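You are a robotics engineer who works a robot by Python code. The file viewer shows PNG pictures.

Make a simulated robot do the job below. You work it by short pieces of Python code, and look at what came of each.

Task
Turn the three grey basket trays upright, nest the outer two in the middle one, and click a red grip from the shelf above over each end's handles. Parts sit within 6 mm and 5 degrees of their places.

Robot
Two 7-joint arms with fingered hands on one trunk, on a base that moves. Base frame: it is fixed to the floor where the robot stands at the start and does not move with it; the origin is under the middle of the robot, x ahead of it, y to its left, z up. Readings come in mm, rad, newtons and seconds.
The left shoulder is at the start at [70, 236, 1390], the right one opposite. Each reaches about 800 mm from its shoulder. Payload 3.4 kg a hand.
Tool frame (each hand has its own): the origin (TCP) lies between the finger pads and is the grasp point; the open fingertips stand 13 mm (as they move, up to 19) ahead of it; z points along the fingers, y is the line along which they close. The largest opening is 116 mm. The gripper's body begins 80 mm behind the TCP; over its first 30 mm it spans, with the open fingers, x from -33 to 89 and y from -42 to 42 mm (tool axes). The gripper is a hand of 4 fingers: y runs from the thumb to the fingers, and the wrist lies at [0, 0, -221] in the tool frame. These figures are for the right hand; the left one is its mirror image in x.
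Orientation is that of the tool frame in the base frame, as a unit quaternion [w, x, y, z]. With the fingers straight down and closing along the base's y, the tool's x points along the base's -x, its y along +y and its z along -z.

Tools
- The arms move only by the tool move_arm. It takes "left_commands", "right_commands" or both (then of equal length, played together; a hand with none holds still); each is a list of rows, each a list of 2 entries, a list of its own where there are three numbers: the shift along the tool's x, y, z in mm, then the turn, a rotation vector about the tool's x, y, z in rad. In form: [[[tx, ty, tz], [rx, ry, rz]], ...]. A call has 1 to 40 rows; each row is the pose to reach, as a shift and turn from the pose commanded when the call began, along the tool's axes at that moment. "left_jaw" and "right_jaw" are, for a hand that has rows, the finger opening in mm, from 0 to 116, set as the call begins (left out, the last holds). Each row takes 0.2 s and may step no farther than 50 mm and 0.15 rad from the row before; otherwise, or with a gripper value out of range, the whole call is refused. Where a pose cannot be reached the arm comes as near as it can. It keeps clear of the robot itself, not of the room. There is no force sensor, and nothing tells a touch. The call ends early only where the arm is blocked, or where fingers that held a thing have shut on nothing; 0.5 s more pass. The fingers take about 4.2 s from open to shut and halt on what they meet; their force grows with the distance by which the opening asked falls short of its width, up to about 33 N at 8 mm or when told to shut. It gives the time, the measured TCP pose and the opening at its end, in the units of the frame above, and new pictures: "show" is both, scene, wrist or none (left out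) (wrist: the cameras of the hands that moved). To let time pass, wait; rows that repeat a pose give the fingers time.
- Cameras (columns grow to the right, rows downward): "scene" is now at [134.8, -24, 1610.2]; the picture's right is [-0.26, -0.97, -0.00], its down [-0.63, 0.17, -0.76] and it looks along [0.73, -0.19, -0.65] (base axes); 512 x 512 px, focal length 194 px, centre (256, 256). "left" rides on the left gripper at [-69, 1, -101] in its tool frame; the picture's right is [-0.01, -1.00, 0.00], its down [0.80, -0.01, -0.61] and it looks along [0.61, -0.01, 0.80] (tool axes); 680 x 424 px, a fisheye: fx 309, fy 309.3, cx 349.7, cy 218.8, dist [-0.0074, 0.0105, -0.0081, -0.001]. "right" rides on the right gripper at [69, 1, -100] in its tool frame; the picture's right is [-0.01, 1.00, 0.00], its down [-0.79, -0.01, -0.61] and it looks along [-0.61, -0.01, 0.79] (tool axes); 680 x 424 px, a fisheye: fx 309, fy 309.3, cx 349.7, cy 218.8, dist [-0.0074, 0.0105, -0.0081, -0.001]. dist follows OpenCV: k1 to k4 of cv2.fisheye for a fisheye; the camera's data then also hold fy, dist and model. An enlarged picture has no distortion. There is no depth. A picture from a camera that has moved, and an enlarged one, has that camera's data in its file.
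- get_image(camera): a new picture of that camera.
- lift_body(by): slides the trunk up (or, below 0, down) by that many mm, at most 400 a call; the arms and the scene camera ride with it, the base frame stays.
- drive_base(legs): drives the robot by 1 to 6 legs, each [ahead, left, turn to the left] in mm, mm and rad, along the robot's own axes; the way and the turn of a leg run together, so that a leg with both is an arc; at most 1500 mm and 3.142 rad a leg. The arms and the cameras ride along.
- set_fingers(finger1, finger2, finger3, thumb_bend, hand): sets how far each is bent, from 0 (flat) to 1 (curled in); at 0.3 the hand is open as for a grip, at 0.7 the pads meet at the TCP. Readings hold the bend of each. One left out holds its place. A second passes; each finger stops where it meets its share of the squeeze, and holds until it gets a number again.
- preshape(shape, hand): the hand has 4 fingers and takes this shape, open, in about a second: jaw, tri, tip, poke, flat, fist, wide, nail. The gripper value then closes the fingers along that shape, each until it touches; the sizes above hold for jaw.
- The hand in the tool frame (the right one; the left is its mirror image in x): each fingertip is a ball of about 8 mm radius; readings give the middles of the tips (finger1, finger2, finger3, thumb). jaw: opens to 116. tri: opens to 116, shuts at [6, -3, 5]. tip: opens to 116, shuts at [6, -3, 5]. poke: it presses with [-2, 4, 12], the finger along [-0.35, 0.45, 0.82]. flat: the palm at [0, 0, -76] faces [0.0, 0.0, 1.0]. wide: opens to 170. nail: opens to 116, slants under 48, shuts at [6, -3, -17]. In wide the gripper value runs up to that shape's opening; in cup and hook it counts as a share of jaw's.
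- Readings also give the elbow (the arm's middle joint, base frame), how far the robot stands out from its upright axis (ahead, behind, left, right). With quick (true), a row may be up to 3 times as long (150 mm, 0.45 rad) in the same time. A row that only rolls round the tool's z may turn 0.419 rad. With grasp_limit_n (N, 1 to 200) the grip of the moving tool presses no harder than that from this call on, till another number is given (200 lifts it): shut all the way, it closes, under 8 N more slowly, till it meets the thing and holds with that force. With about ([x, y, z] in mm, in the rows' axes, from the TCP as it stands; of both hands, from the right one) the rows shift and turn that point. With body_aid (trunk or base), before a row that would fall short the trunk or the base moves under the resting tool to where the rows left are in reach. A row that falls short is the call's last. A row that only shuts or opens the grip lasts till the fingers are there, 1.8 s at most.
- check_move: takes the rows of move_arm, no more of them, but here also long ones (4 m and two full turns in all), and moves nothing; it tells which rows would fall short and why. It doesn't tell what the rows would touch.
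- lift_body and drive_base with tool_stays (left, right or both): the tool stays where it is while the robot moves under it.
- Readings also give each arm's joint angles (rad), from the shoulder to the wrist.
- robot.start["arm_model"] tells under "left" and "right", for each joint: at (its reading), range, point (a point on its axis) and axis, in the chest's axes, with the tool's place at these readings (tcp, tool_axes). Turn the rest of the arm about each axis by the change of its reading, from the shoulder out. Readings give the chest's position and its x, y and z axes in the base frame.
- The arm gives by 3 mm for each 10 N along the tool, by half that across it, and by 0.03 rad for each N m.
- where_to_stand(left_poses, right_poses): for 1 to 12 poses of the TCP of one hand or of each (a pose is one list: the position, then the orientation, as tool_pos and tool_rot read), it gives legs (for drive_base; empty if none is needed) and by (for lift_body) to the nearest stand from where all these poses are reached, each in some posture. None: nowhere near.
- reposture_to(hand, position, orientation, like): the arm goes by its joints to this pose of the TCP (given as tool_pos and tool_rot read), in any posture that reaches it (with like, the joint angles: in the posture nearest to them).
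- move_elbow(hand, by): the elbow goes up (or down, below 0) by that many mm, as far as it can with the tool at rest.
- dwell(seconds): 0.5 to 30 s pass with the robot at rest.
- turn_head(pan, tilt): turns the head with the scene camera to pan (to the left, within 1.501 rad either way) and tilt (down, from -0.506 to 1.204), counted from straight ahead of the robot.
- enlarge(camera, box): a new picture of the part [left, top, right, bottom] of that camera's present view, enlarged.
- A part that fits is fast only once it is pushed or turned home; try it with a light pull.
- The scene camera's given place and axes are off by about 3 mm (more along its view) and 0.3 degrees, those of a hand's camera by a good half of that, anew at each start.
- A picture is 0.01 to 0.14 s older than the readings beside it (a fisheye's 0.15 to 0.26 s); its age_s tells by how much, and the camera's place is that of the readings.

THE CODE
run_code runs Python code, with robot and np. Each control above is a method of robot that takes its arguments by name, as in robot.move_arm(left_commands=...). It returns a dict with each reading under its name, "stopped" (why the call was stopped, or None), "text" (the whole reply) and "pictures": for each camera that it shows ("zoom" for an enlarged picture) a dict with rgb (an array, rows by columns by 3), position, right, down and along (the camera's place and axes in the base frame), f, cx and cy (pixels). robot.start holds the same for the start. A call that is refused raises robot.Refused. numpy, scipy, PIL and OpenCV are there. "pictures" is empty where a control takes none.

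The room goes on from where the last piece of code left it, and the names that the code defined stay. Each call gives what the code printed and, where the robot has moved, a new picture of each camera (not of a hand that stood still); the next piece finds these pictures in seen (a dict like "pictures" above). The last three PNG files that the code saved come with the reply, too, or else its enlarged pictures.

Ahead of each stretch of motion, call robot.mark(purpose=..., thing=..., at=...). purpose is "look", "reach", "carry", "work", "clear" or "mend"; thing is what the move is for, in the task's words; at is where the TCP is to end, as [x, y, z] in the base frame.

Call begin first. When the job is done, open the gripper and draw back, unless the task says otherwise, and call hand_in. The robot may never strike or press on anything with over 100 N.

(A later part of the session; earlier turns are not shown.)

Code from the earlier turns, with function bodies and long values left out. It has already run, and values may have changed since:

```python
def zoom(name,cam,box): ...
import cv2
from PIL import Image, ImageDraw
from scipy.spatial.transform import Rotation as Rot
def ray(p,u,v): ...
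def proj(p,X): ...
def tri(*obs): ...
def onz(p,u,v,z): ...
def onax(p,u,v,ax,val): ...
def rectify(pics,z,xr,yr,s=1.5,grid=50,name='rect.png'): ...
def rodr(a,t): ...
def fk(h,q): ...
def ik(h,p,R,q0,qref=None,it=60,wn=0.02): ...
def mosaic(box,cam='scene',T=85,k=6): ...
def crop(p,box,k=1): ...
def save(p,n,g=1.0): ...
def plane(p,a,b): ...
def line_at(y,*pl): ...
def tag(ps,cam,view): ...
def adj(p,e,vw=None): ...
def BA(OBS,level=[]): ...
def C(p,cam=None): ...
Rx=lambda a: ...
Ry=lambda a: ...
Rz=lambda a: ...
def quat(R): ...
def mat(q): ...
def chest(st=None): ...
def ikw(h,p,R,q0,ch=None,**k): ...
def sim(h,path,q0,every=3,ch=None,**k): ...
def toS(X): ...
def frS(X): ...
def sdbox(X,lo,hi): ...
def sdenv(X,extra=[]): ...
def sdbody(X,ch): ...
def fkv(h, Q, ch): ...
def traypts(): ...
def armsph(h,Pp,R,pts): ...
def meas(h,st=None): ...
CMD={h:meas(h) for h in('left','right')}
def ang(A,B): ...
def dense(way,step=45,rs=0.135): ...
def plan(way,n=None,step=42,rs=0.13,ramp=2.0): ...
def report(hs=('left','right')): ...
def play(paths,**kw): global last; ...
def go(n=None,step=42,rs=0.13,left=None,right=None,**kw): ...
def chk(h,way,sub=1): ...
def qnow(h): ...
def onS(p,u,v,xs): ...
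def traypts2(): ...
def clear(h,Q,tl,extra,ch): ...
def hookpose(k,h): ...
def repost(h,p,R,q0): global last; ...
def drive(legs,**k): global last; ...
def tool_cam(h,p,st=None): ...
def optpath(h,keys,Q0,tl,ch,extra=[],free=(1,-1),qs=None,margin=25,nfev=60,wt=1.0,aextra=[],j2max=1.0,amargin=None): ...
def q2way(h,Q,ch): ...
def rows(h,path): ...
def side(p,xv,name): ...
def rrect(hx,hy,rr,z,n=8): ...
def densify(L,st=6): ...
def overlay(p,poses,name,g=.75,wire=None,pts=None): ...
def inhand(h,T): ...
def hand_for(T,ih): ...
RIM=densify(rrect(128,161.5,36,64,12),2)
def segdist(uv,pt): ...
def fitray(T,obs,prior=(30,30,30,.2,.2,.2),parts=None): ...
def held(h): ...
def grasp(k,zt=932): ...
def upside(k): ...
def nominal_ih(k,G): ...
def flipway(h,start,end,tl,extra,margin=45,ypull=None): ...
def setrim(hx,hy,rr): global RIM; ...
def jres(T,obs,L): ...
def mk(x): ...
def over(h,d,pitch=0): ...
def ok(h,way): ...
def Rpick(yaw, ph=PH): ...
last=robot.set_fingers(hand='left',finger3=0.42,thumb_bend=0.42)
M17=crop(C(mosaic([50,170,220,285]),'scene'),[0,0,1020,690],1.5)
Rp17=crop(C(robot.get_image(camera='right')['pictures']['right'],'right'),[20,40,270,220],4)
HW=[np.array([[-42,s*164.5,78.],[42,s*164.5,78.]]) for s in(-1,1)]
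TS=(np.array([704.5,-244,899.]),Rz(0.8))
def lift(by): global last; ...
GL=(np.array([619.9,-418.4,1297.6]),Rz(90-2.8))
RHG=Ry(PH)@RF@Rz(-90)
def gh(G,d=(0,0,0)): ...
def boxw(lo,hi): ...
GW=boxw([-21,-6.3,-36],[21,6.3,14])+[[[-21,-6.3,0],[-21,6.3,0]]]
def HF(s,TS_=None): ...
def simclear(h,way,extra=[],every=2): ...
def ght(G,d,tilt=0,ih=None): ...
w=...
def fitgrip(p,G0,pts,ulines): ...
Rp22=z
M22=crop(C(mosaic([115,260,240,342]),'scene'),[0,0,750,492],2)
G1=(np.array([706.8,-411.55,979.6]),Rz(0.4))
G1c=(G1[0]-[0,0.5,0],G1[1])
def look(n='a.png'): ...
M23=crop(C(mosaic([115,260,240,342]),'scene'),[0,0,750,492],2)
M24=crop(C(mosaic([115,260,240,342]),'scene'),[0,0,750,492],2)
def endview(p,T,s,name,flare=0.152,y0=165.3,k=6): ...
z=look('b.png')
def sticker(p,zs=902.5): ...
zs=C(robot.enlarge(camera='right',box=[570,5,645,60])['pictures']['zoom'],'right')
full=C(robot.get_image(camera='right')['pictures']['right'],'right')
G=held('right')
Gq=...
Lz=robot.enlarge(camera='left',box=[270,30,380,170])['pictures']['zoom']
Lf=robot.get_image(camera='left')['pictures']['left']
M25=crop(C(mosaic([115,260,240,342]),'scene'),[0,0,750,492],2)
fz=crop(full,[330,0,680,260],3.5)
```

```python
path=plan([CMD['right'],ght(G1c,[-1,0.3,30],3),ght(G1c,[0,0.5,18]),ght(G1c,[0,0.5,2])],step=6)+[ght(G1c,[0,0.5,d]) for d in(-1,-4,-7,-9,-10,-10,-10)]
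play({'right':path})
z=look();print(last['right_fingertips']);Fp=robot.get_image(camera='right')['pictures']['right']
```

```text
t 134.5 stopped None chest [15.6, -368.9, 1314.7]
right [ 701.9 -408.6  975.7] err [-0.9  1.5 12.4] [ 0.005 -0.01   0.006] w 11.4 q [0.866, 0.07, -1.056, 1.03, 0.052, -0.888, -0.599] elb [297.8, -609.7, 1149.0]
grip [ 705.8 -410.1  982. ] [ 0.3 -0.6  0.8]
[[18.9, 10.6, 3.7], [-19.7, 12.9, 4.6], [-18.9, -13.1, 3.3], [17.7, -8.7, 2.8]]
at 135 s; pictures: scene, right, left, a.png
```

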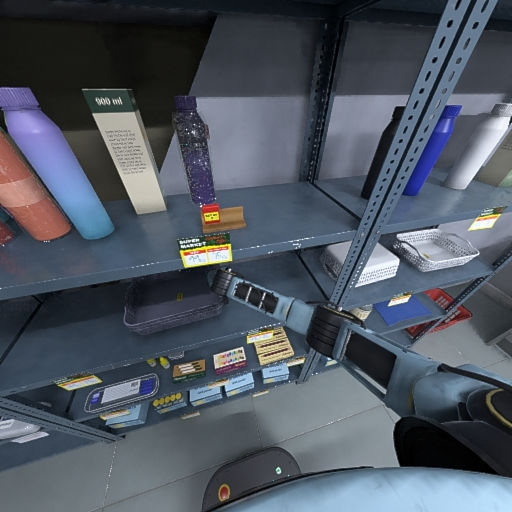

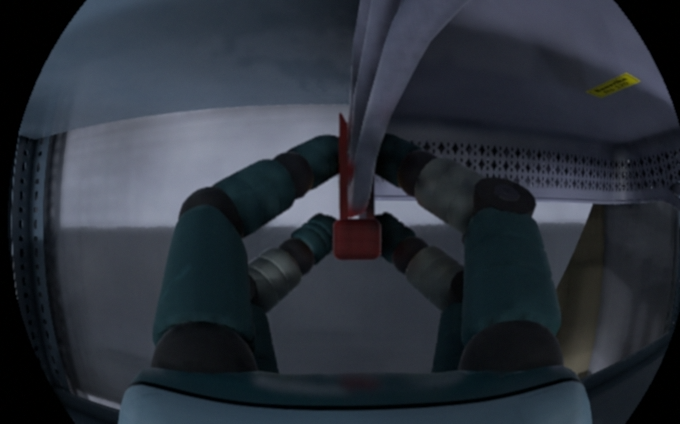

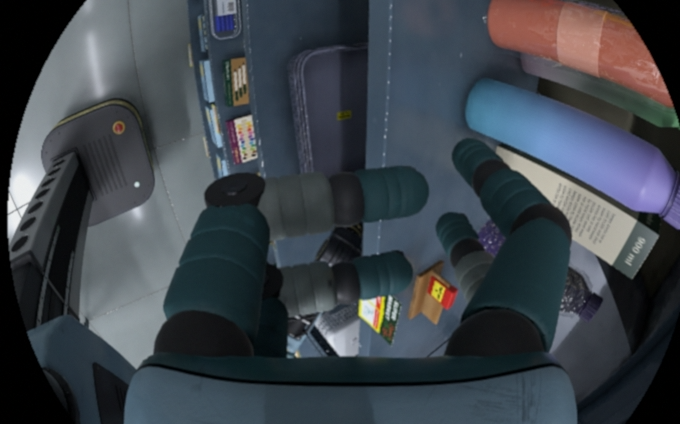

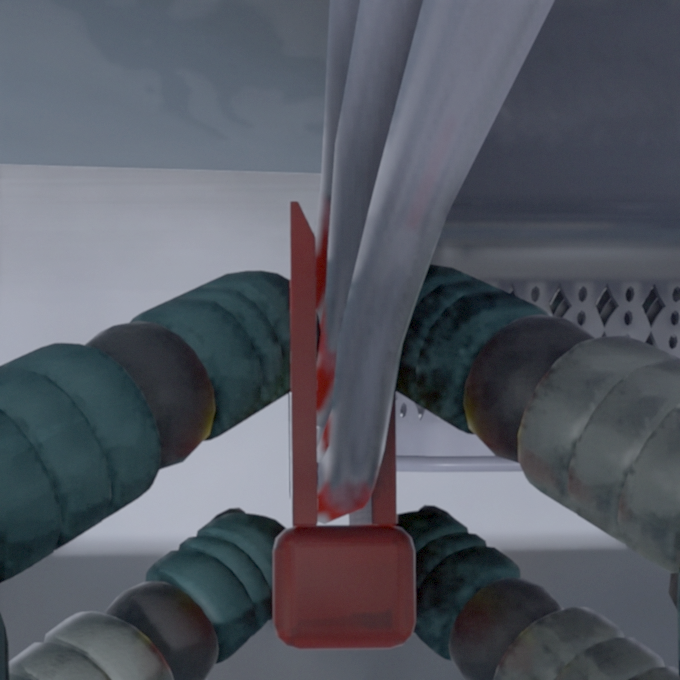

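```python
play({'right':[ght(G1c,[0,0.5,d]) for d in(-5,0,4,7,8,8)]})
z=look();print(last['right_fingertips'])
M26=crop(C(mosaic([115,260,240,342]),'scene'),[0,0,750,492],2)
Image.fromarray((255*(np.hstack([m['rgb'][400:780,900:1400] for m in(M22,M25,M26)])/255.)**.6).astype(np.uint8)).save('b.png')
```

```text
t 136.3 stopped None chest [18.6, -368.2, 1314.2]
right [ 703.6 -409.8  981.8] err [0.8 0.3 0.5] [0.002 0.001 0.006] w 11.0 q [0.883, 0.094, -1.079, 1.077, 0.089, -0.929, -0.593] elb [298.2, -616.8, 1149.9]
grip [ 707.6 -411.3  988.1] [0.1 0.  0.7]
[[18.9, 10.6, 3.7], [-19.7, 12.9, 4.6], [-19.2, -13.1, 3.7], [18.7, -8.3, 3.0]]
at 136 s; pictures: scene, right, left, a.png, b.png
```

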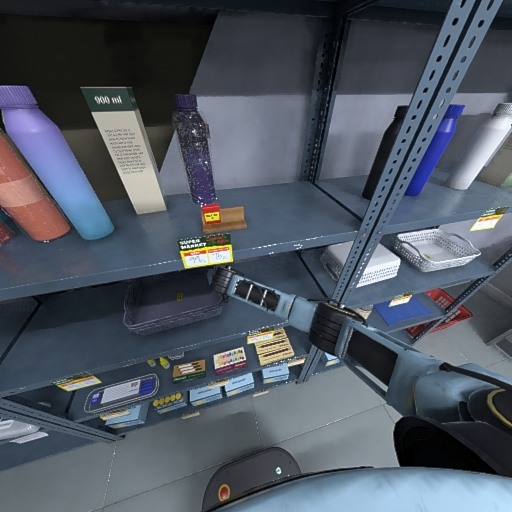

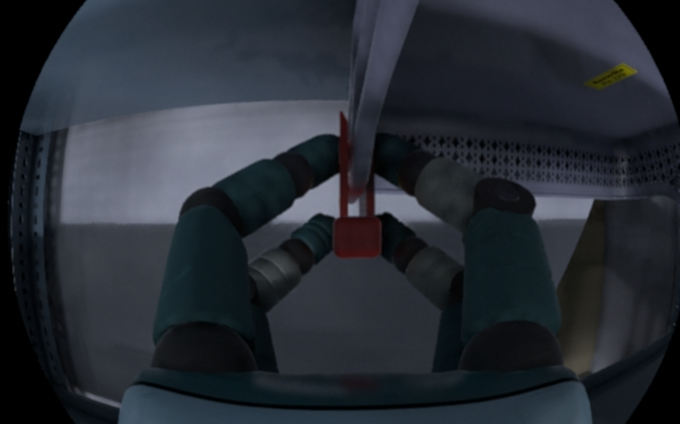

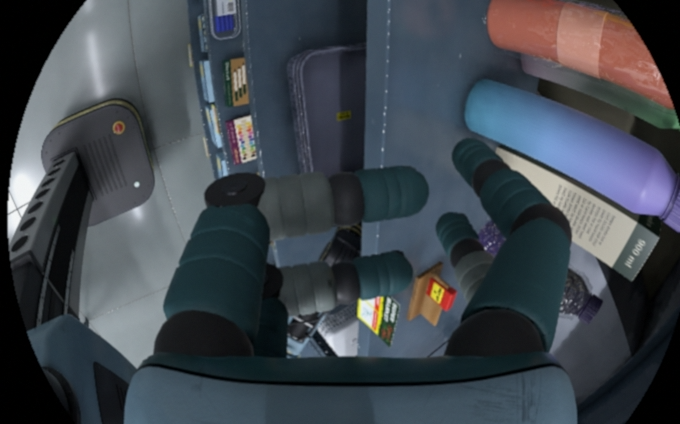

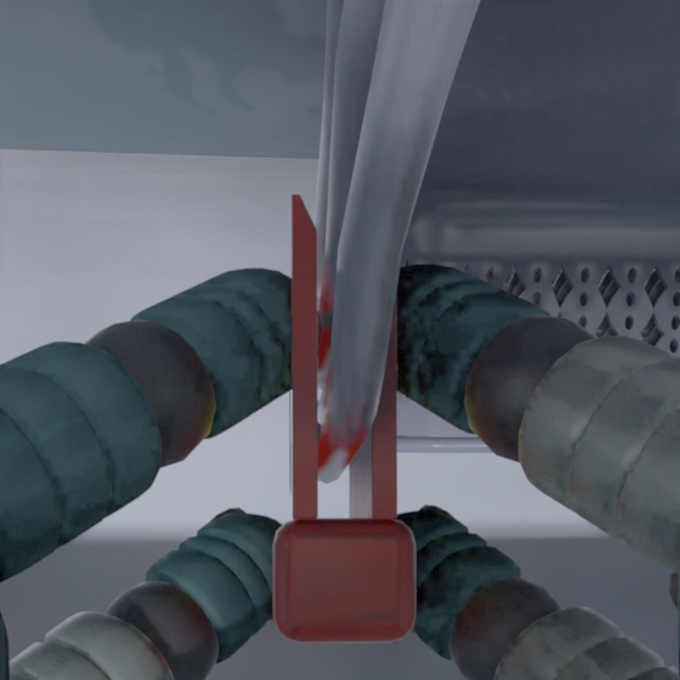

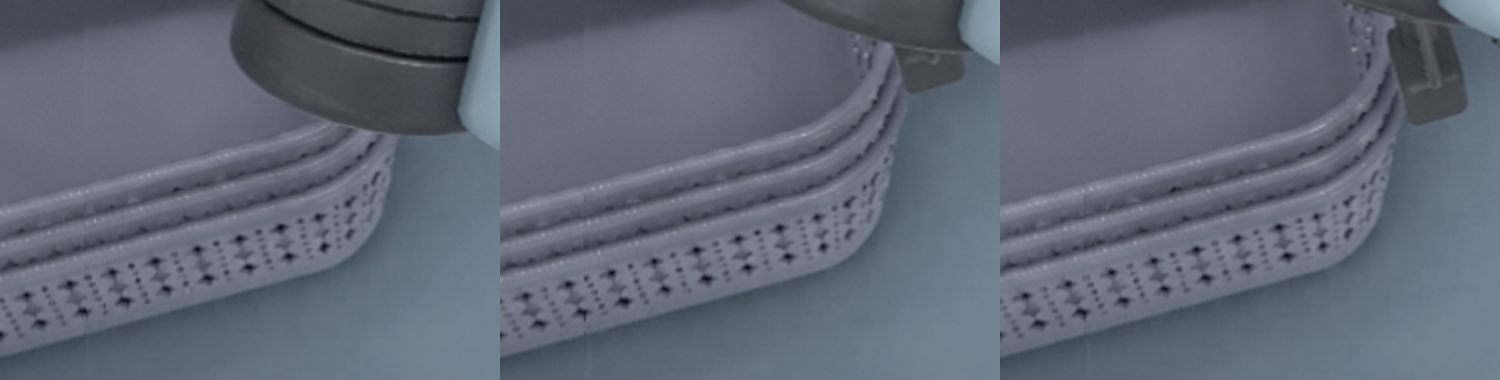

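```python
import matplotlib
matplotlib.use('Agg')
```

```text
Traceback (most recent call last):
  File "code96", line 2, in <module>
    import matplotlib
ModuleNotFoundError: No module named 'matplotlib'
at 136 s; pictures: none, as the robot has not moved
```

```python
def frontview(p,T,k=6,ys=(-175,175),zs=(-45,75),x=-128.7):
    Y,Zz=np.meshgrid(np.arange(ys[1],ys[0],-1/4),np.arange(zs[1],zs[0],-1/k))
    L=np.stack([np.full(Y.size,x),Y.ravel(),Zz.ravel()],1);uv=proj(p,T[0]+L@T[1].T).reshape(Y.shape+(2,)).astype(np.float32)-.5
    return cv2.remap(np.array(p['rgb']),uv[...,0],uv[...,1],cv2.INTER_CUBIC)
F={n:frontview(m,TS,zs=(15,75)).astype(float).mean(2) for n,m in dict(M22=M22,M23=M23,M24=M24,M25=M25,M26=M26).items()}
for nm,(a,b) in dict(left=(230,430),mid=(600,800),right=(980,1180)).items():
    ref=F['M22'][:,a:b].mean(1)
    for n in F:
        pr=F[n][:,a:b].mean(1);o=[]
        for zc in(63,47.5,32):
            i=int((75-zc)*6);o.append(round(-(np.argmax([np.corrcoef(ref[i-40:i+40],pr[i-40+s:i+40+s])[0,1] for s in range(-25,26)])-25)/6,2))
        print(nm,n,o)
im=frontview(M17,TS,zs=(15,75),k=8);Image.fromarray(np.clip((im-30.)*1.8,0,255).astype(np.uint8)).save('a.png')
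for a,b in((230,430),(600,800),(980,1180)):
    pr=im.astype(float).mean(2)[:,a:b].mean(1);i=int((75-63)*8);t=pr[i-20:i+40]
    cc=np.array([np.corrcoef(t,pr[i-20+s:i+40+s])[0,1] for s in range(0,300)]);print((90+cc[90:160].argmax())/8,(210+cc[210:290].argmax())/8)
```

```text
left M22 [np.float64(0.0), np.float64(0.0), np.float64(0.0)]
left M23 [np.float64(0.0), np.float64(-0.33), np.float64(-0.33)]
left M24 [np.float64(0.33), np.float64(0.0), np.float64(-0.17)]
left M25 [np.float64(0.33), np.float64(0.0), np.float64(-0.17)]
left M26 [np.float64(0.5), np.float64(0.0), np.float64(0.0)]
mid M22 [np.float64(0.0), np.float64(0.0), np.float64(0.0)]
mid M23 [np.float64(0.0), np.float64(-0.17), np.float64(-0.17)]
mid M24 [np.float64(0.33), np.float64(0.0), np.float64(0.0)]
mid M25 [np.float64(0.33), np.float64(0.0), np.float64(0.0)]
mid M26 [np.float64(1.0), np.float64(0.5), np.float64(0.5)]
right M22 [np.float64(0.0), np.float64(0.0), np.float64(0.0)]
right M23 [np.float64(0.0), np.float64(-0.17), np.float64(-0.17)]
right M24 [np.float64(0.33), np.float64(0.17), np.float64(0.0)]
right M25 [np.float64(0.33), np.float64(0.0), np.float64(0.0)]
right M26 [np.float64(1.33), np.float64(1.0), np.float64(1.0)]
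15.75 31.0
15.5 31.0
15.25 31.125
at 136 s; pictures: a.png
```

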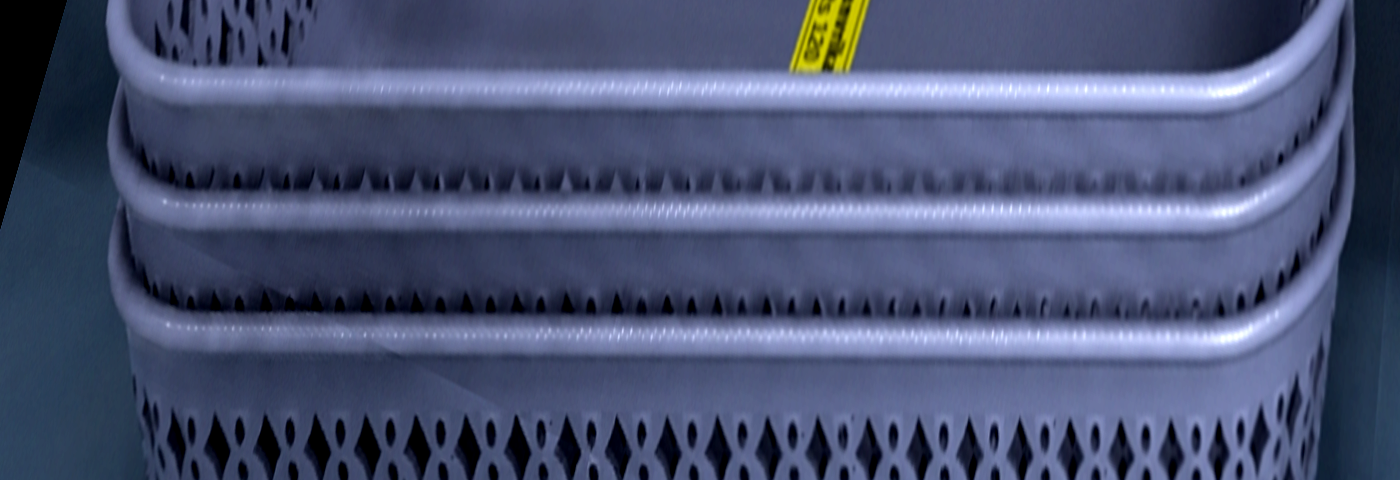

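```python
cz=crop(Rp22,[250,0,450,420],2.5)
im=np.clip((np.array(cz['rgb'])-35.)*3,0,255).astype(np.uint8);I=Image.fromarray(im);I2=I.copy();d=ImageDraw.Draw(I2)
for yy,col in((0,'yellow'),(3,'lime'),(5.85,'red'),(9,'cyan')):
    d.line([tuple(a) for a in proj(cz,G1[0]+np.array([[-21,yy,-35],[35,yy,-35]])@G1[1].T)],fill=col)
Image.fromarray(np.hstack([np.array(I),np.array(I2)])).save('a.png')
z5=C(robot.enlarge(camera='right',box=[315,40,415,180])['pictures']['zoom'],'right');Image.fromarray(np.clip((np.array(z5['rgb'])-15.)*2.4,0,255).astype(np.uint8)).save('b.png')
```

```text
at 136 s; pictures: a.png, b.png
```

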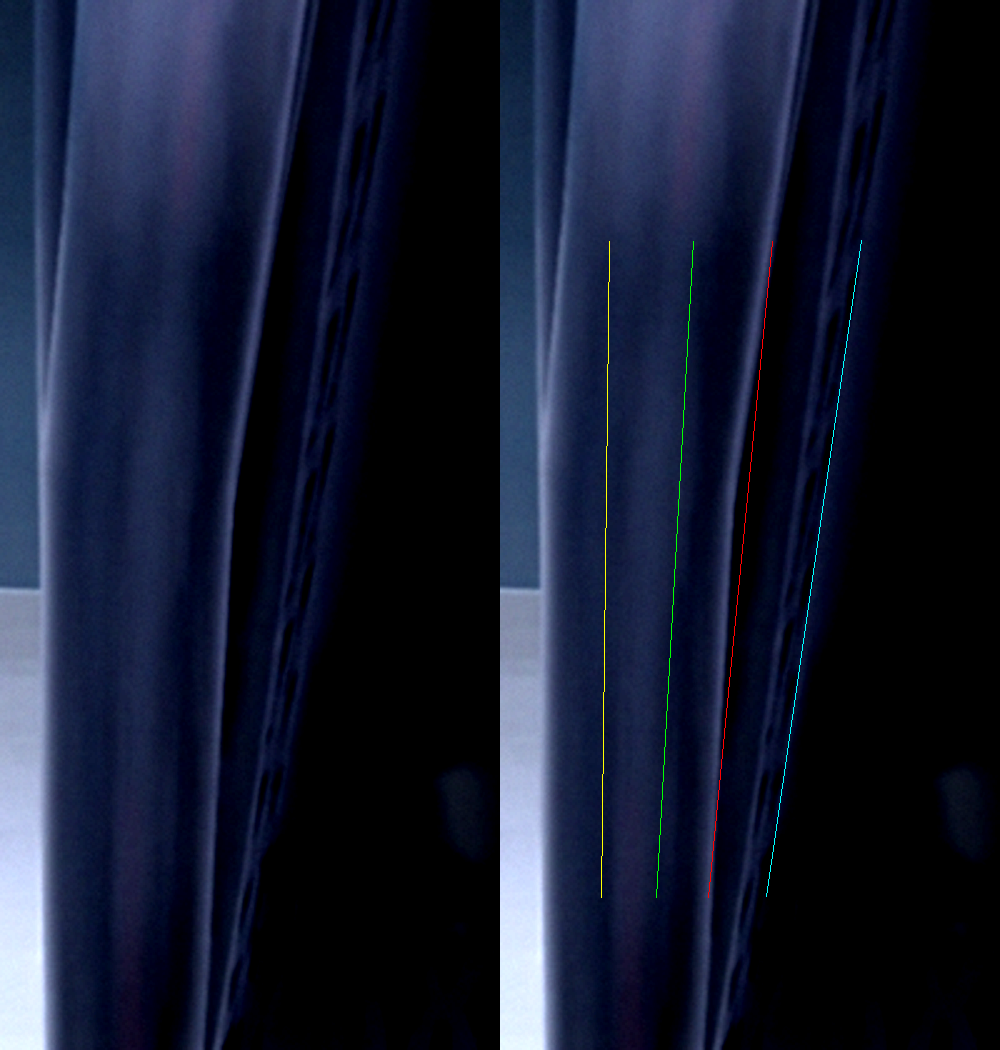

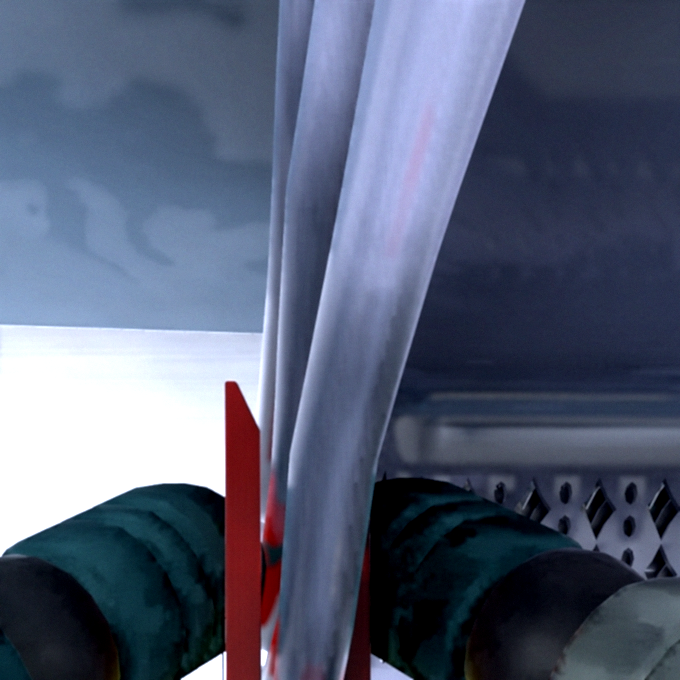

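```python
G1d=(G1c[0],Rz(0.0)@Rx(-1.5))
play({'right':[ght(G1d,[0,y,d]) for y,d in((0,7),(-0.7,5.5),(-1,4),(-1,2),(-1,0),(-1,-2),(-1,-4),(-1,-5),(-1,-5))]})
z=look();print(last['right_fingertips'])
```

```text
t 138.1 stopped None chest [17.8, -368.8, 1315.2]
right [ 703.3 -409.9  974.5] err [0.5 1.9 6.2] [-0.    -0.006  0.003] w 11.0 q [0.885, 0.07, -1.091, 1.03, 0.056, -0.92, -0.581] elb [298.2, -611.7, 1151.9]
grip [ 707.2 -411.2  980.8] [-1.5 -0.4  0.2]
[[18.9, 10.6, 3.7], [-19.7, 12.9, 4.6], [-19.2, -13.1, 3.7], [18.3, -9.0, 2.4]]
at 138 s; pictures: scene, right, a.png
```

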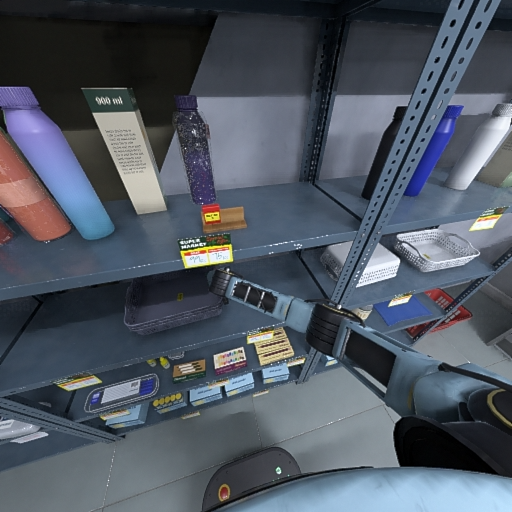

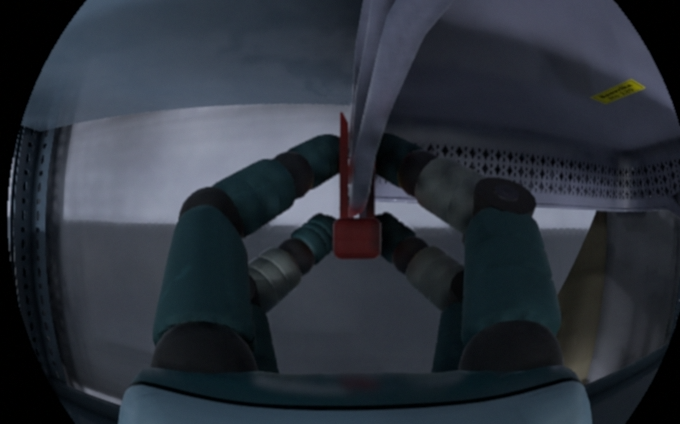

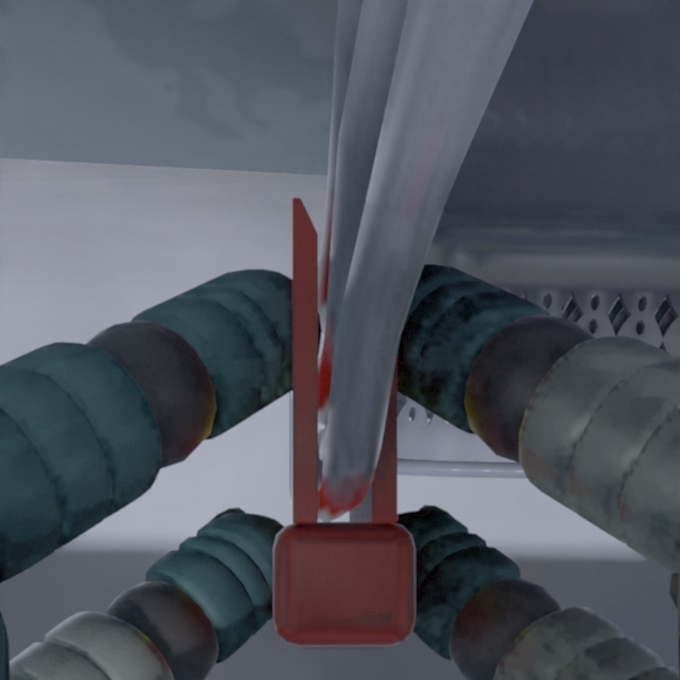

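```python
play({'right':[ght(G1d,[0,-1,d]) for d in(-2,2,5,7,7,7)]})
z=look();print(last['right_fingertips'])
```

```text
t 139.4 stopped None chest [19.5, -368.5, 1313.3]
right [ 702.6 -410.5  981.7] err [-0.2  1.   1.4] [-0.001 -0.002  0.001] w 11.0 q [0.887, 0.082, -1.086, 1.063, 0.068, -0.946, -0.59] elb [300.4, -617.1, 1148.2]
grip [ 706.5 -411.9  988. ] [-1.6 -0.1  0. ]
[[18.9, 10.6, 3.7], [-19.7, 12.9, 4.6], [-19.2, -13.1, 3.7], [19.1, -8.6, 3.1]]
at 139 s; pictures: scene, right, a.png
```

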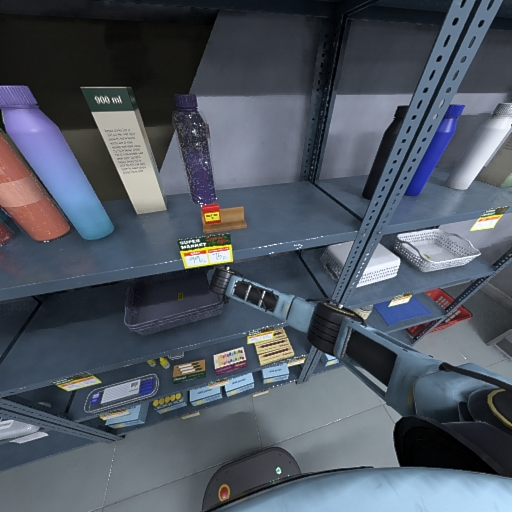

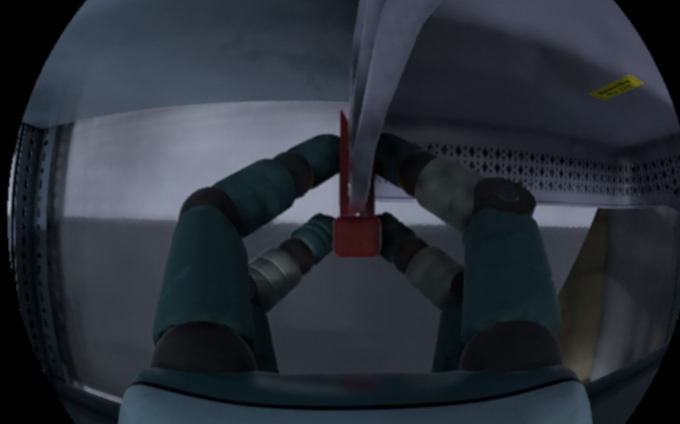

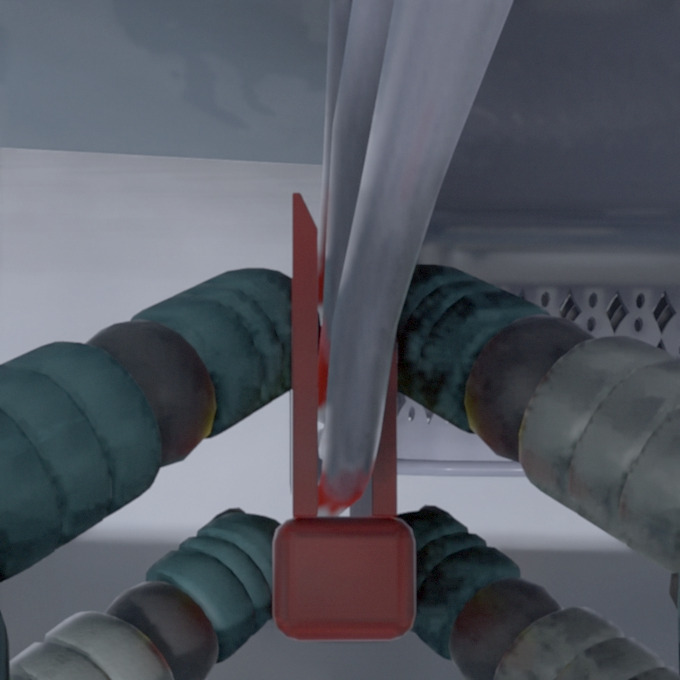

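```python
M27=crop(C(mosaic([115,260,240,342]),'scene'),[0,0,750,492],2)
Image.fromarray((255*(np.hstack([m['rgb'][400:780,900:1400] for m in(M25,M26,M27)])/255.)**.6).astype(np.uint8)).save('b.png')
def rimshift(Ma,Mb,T):
    Fa,Fb=[frontview(m,T,zs=(15,80)).astype(float).mean(2) for m in(Ma,Mb)]
    for nm,(a,b) in dict(left=(230,430),mid=(600,800),right=(980,1180)).items():
        ref=Fa[:,a:b].mean(1);pr=Fb[:,a:b].mean(1);o=[]
        for zc in(63,47.5,32):
            i=int((80-zc)*6);o.append(float(round(-(np.argmax([np.corrcoef(ref[i-40:i+40],pr[i-40+s:i+40+s])[0,1] for s in range(-55,26)])-55)/6,2)))
        print(nm,o)
rimshift(M25,M27,TS)
```

```text
left [0.83, 0.5, 0.5]
mid [2.5, 2.5, 2.33]
right [4.33, 4.17, 4.17]
at 139 s; pictures: b.png
```

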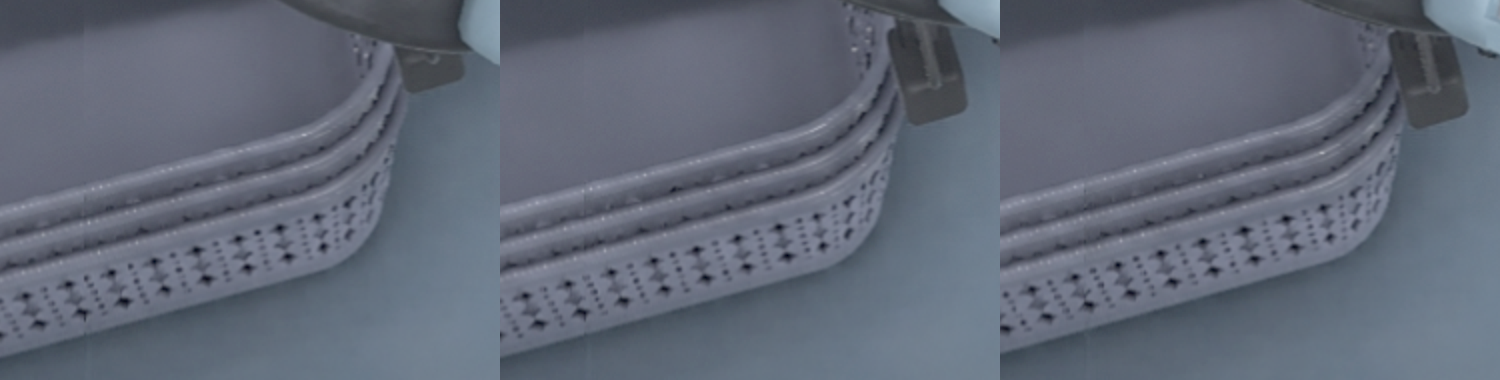

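```python
G1e=(G1c[0],Rz(0.0)@Rx(-0.3))
robot.mark(purpose='clear',thing='red grip on the right handles',at=[620,-411,1025])
play({'right':plan([CMD['right'],ght(G1e,[0,-1,0.5])],3,ramp=1)})
play({'right':[CMD['right']]},right_jaw=40)
z=look('b.png')
wb=[ght(G1e,[-20,0,22],5),ght(G1e,[-85,0,52],10),w[4],w[3],w[2],w[1],(np.array([555,-480,1372.]),Rz(80)@RHG),gh(GL,[-20,0,45])]
t=robot.check_move(right_commands=rows('right',plan([CMD['right']]+wb+[gh(GL),gh(GL,[0,0,52])])))['text'];print(t)
```

```text
t 140.3 stopped None chest [19.1, -368.8, 1313.4]
right [ 703.3 -410.8  975.4] err [0.5 0.8 1.6] [ 0.    -0.001  0.005] w 11.0 q [0.88, 0.082, -1.08, 1.047, 0.07, -0.915, -0.581] elb [297.8, -614.5, 1149.5]
t 141.5 stopped None chest [19.6, -368.5, 1314.0]
right [ 704.8 -410.2  974.9] err [2.  1.4 1.1] [-0.001  0.003  0.002] w 40.6 q [0.88, 0.08, -1.08, 1.042, 0.073, -0.915, -0.585] elb [297.8, -614.5, 1149.5]
grip [ 708.8 -411.7  981.2] [-0.3  0.2  0.1]
every row is in reach
right fingertips at the last pose, as now bent (base frame): [[591.0, -428.0, 1328.0], [592.0, -405.0, 1358.0], [648.0, -408.0, 1358.0], [647.0, -432.0, 1328.0]]
at 142 s; pictures: scene, right, b.png
```

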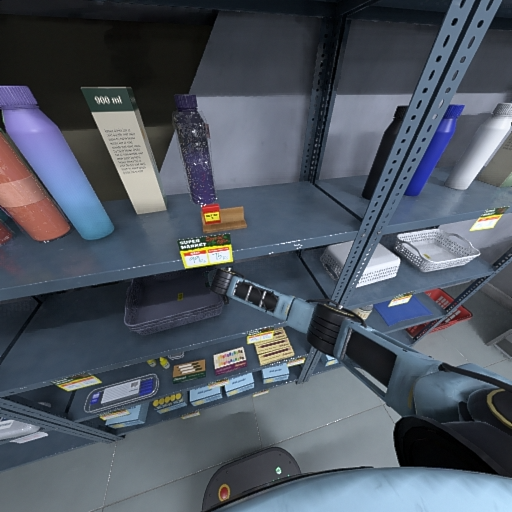

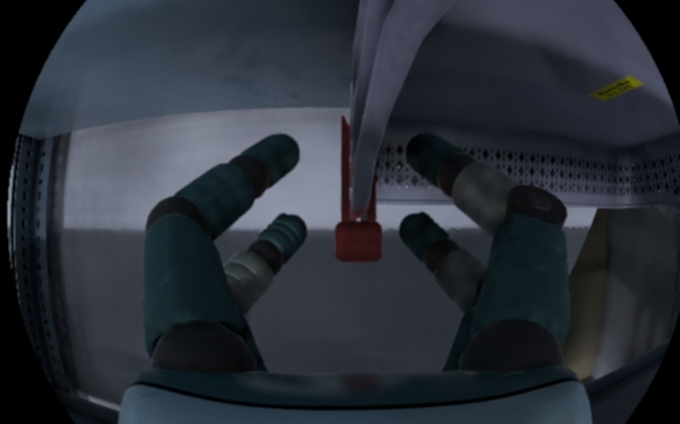

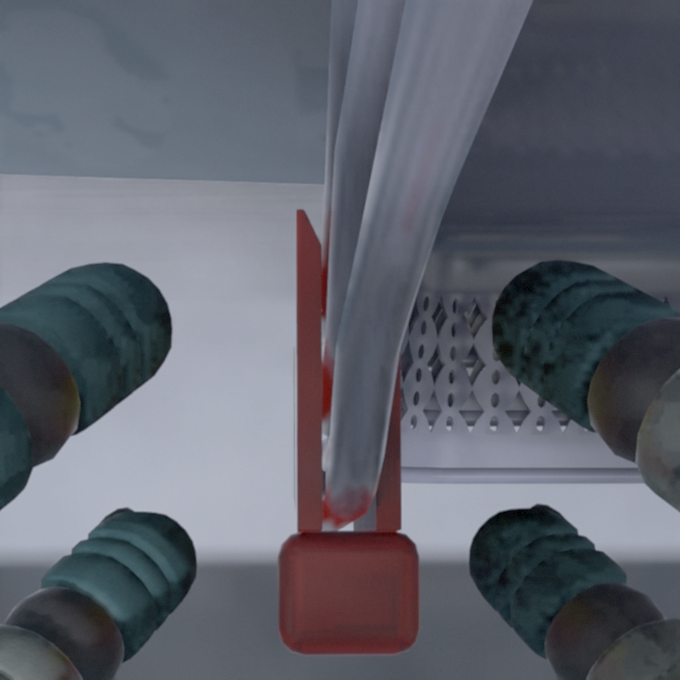

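```python
robot.mark(purpose='reach',thing='second red grip',at=gh(GL)[0].round().tolist())
go(right=wb,step=38)
Rp28=C(zoom('g1','right',[250,20,450,220]),'right');overlay(Rp28,[GL],'a.png',.8,wire=GW)
M28=crop(C(mosaic([115,255,240,337]),'scene'),[0,0,750,492],2);overlay(M28,[(G1[0]+[0,0,1.5],G1[1])],'b.png',.6,wire=GW)
M29=crop(C(mosaic([185,170,267,252]),'scene'),[0,0,492,492],2);overlay(M29,[GL],'c.png',wire=GW)
```

```text
t 146.9 stopped None chest [19.9, -369.0, 1314.9]
right [ 619.7 -440.7 1338.8] err [1.  1.6 1.4] [-0.003  0.006  0.006] w 40.3 q [1.641, 0.302, -0.937, 0.759, 1.922, -1.618, -2.541] elb [338.9, -678.6, 1350.2]
g1 2.78 times; it has an f, cx and cy of its own (680, 680, 3) {'position': array([ 614.9, -563.5, 1349.5]), 'right': array([-0.999,  0.05 ,  0.012]), 'down': array([0.014, 0.029, 1.   ]), 'along': array([ 0.05 ,  0.998, -0.03 ]), 'f': 859.9, 'cx': 338.7, 'cy': 675.8, 'age_s': 0.238}
at 147 s; pictures: scene, right, a.png, b.png, c.png
```

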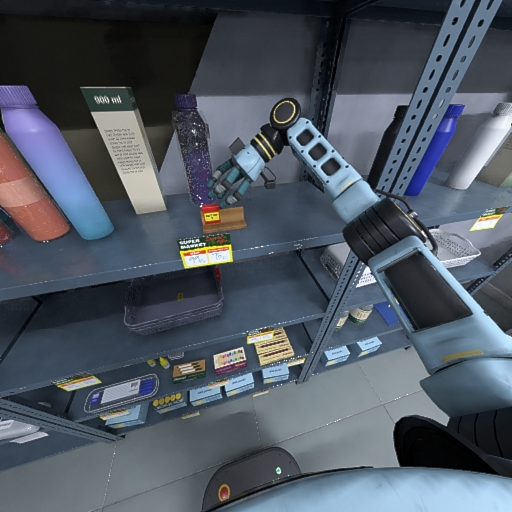

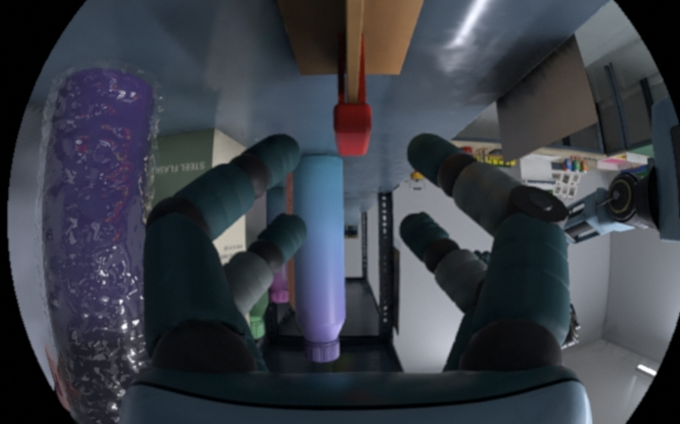

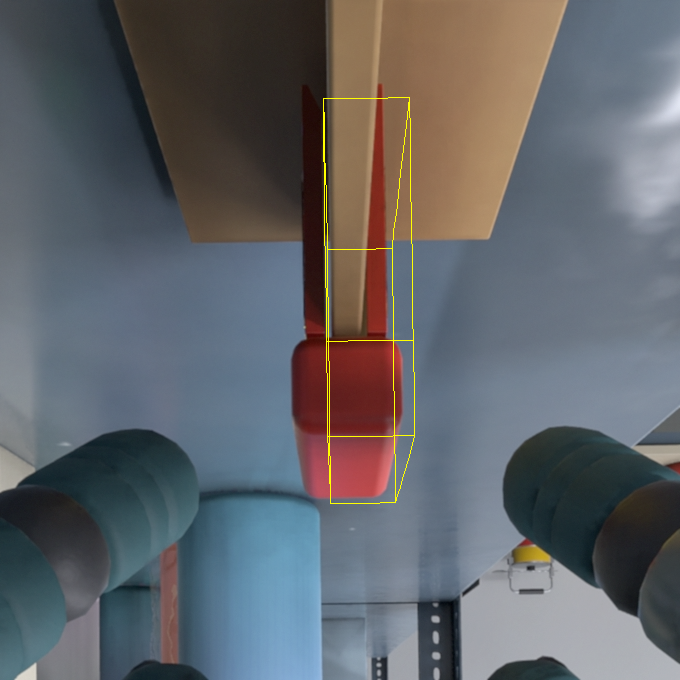

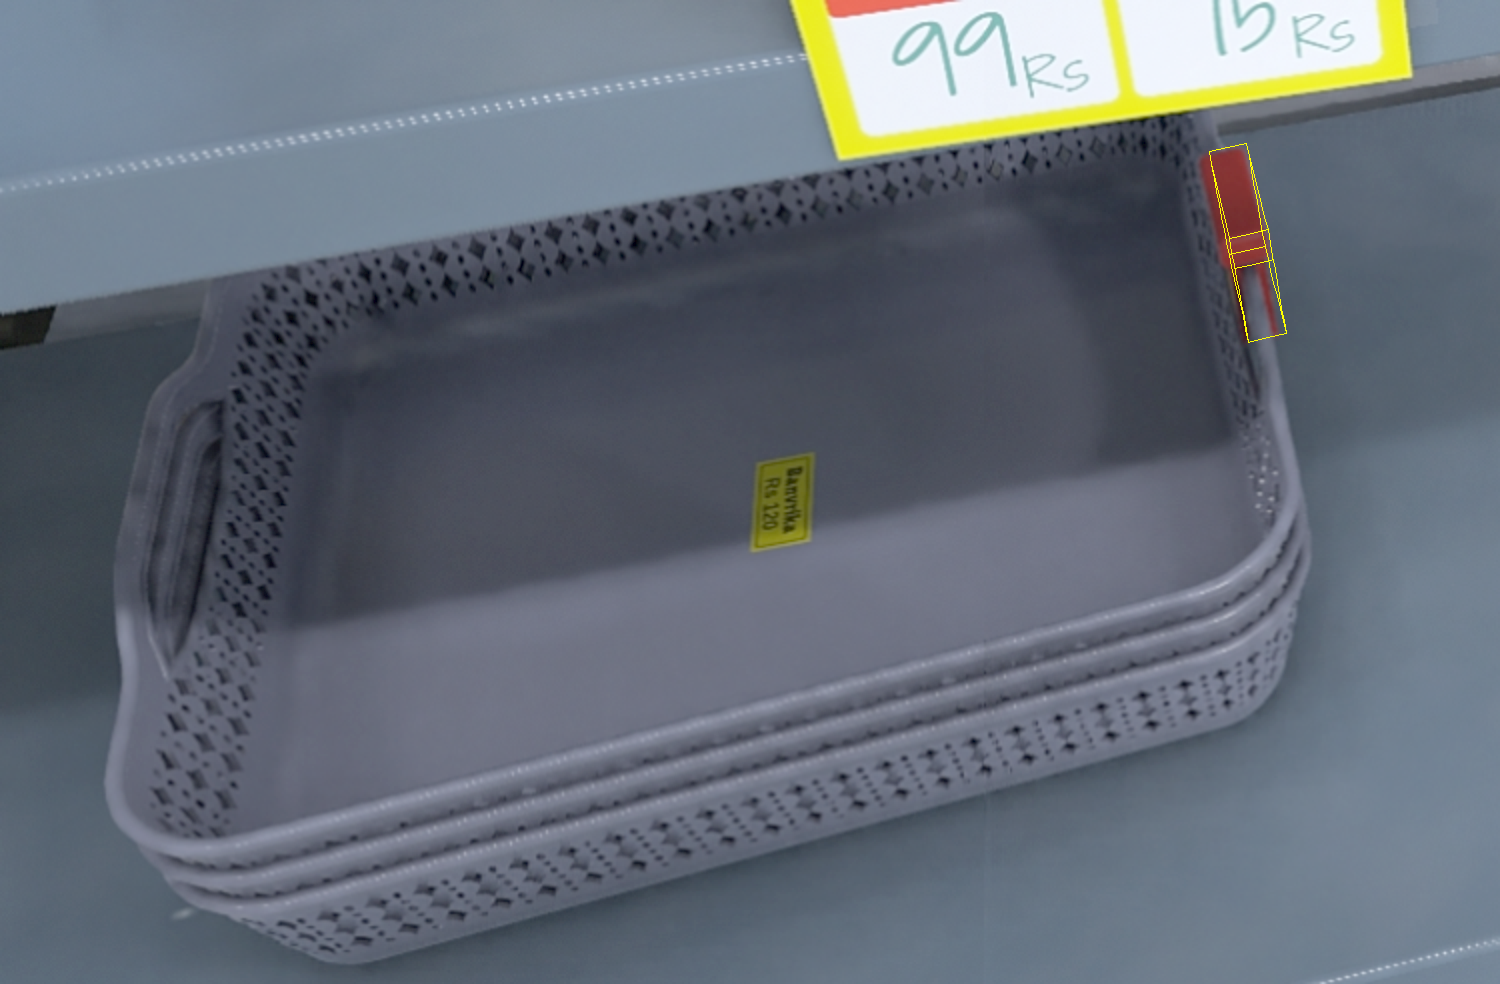

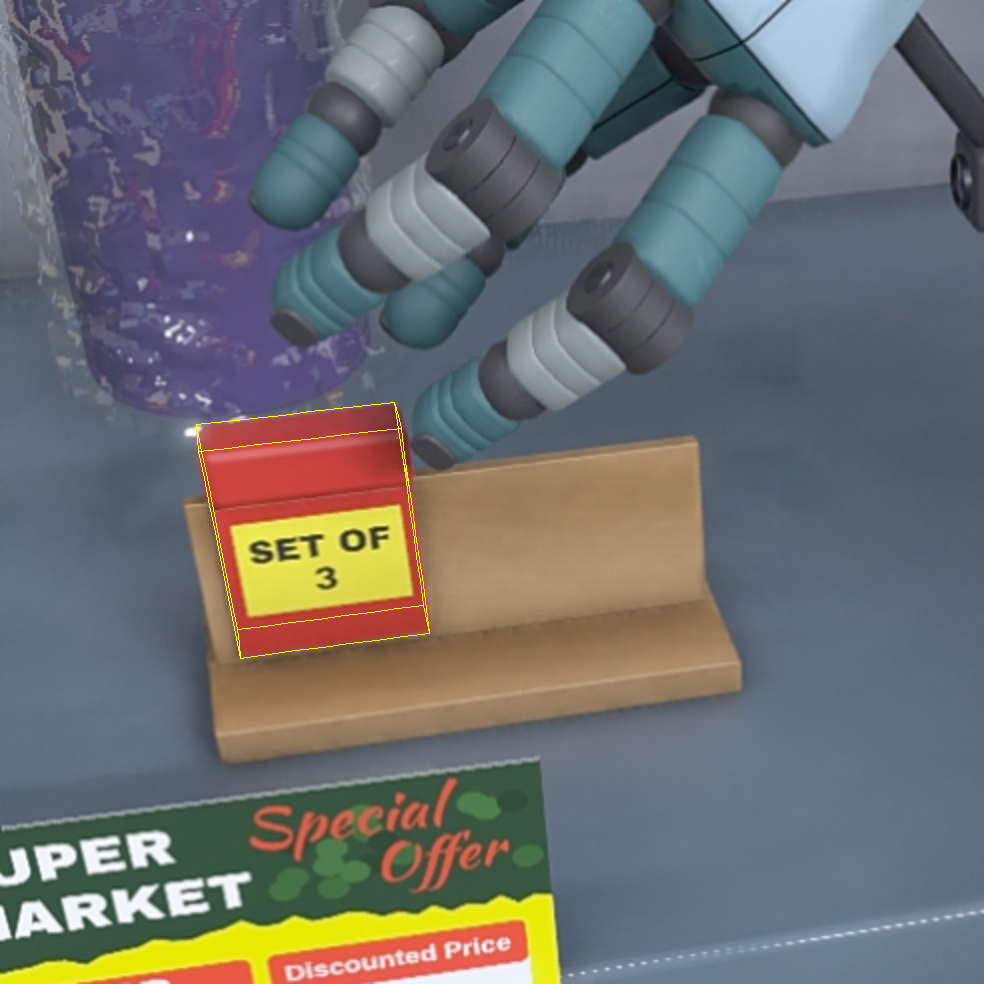

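```python
go(right=[gh(GL,[-4,-0.6,15]),gh(GL,[-1,-0.6,0])],step=20)
play({'right':[CMD['right']]},right_jaw=0)
p,R=meas('right');print((p+np.array(last['right_fingertips'])@R.T-GL[0])@GL[1])
z=C(zoom('g2','right',[260,90,440,280]),'right');save(z,'b.png',.6)
if 8<last['right_width']<15:
    robot.mark(purpose='carry',thing='second red grip to the left handles',at=[698,-80,975])
    go(right=[gh(GL,[-1,-0.8,12]),gh(GL,[-1,-0.8,52])],step=16)
z=look()
```

```text
t 148.8 stopped None chest [20.0, -369.0, 1314.9]
right [ 621.1 -422.  1294.6] err [0.8 1.3 2.2] [-0.002  0.004  0.004] w 40.3 q [1.525, 0.321, -0.939, 0.885, 1.888, -1.527, -2.524] elb [341.7, -680.8, 1321.6]
t 151.0 stopped None chest [20.0, -369.0, 1314.9]
right [ 621.  -421.9 1294.7] err [0.7 1.4 2.3] [-0.001  0.005  0.006] w 12.8 q [1.525, 0.321, -0.939, 0.885, 1.888, -1.527, -2.524] elb [341.7, -680.8, 1321.6]
[[-12.664  10.161 -20.143]
 [ 11.899  10.561   8.99 ]
 [ 11.128 -13.849  10.128]
 [-13.066 -11.843 -19.949]]
g2 3.31 times; it has an f, cx and cy of its own (680, 680, 3) {'position': array([ 615.1, -543.4, 1305.2]), 'right': array([-0.999,  0.053,  0.012]), 'down': array([0.013, 0.028, 1.   ]), 'along': array([ 0.053,  0.998, -0.029]), 'f': 1024.2, 'cx': 338.7, 'cy': 468.0, 'age_s': 0.23}
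t 152.8 stopped None chest [20.1, -368.9, 1314.9]
right [ 620.5 -422.8 1346.8] err [0.  0.5 2.4] [-0.002  0.004  0.004] w 12.8 q [1.653, 0.248, -0.911, 0.728, 1.881, -1.613, -2.52] elb [343.2, -667.8, 1354.1]
grip [ 622.4 -419.  1353.1] [ 0.2  0.1 85.1]
at 153 s; pictures: scene, right, b.png, a.png
```

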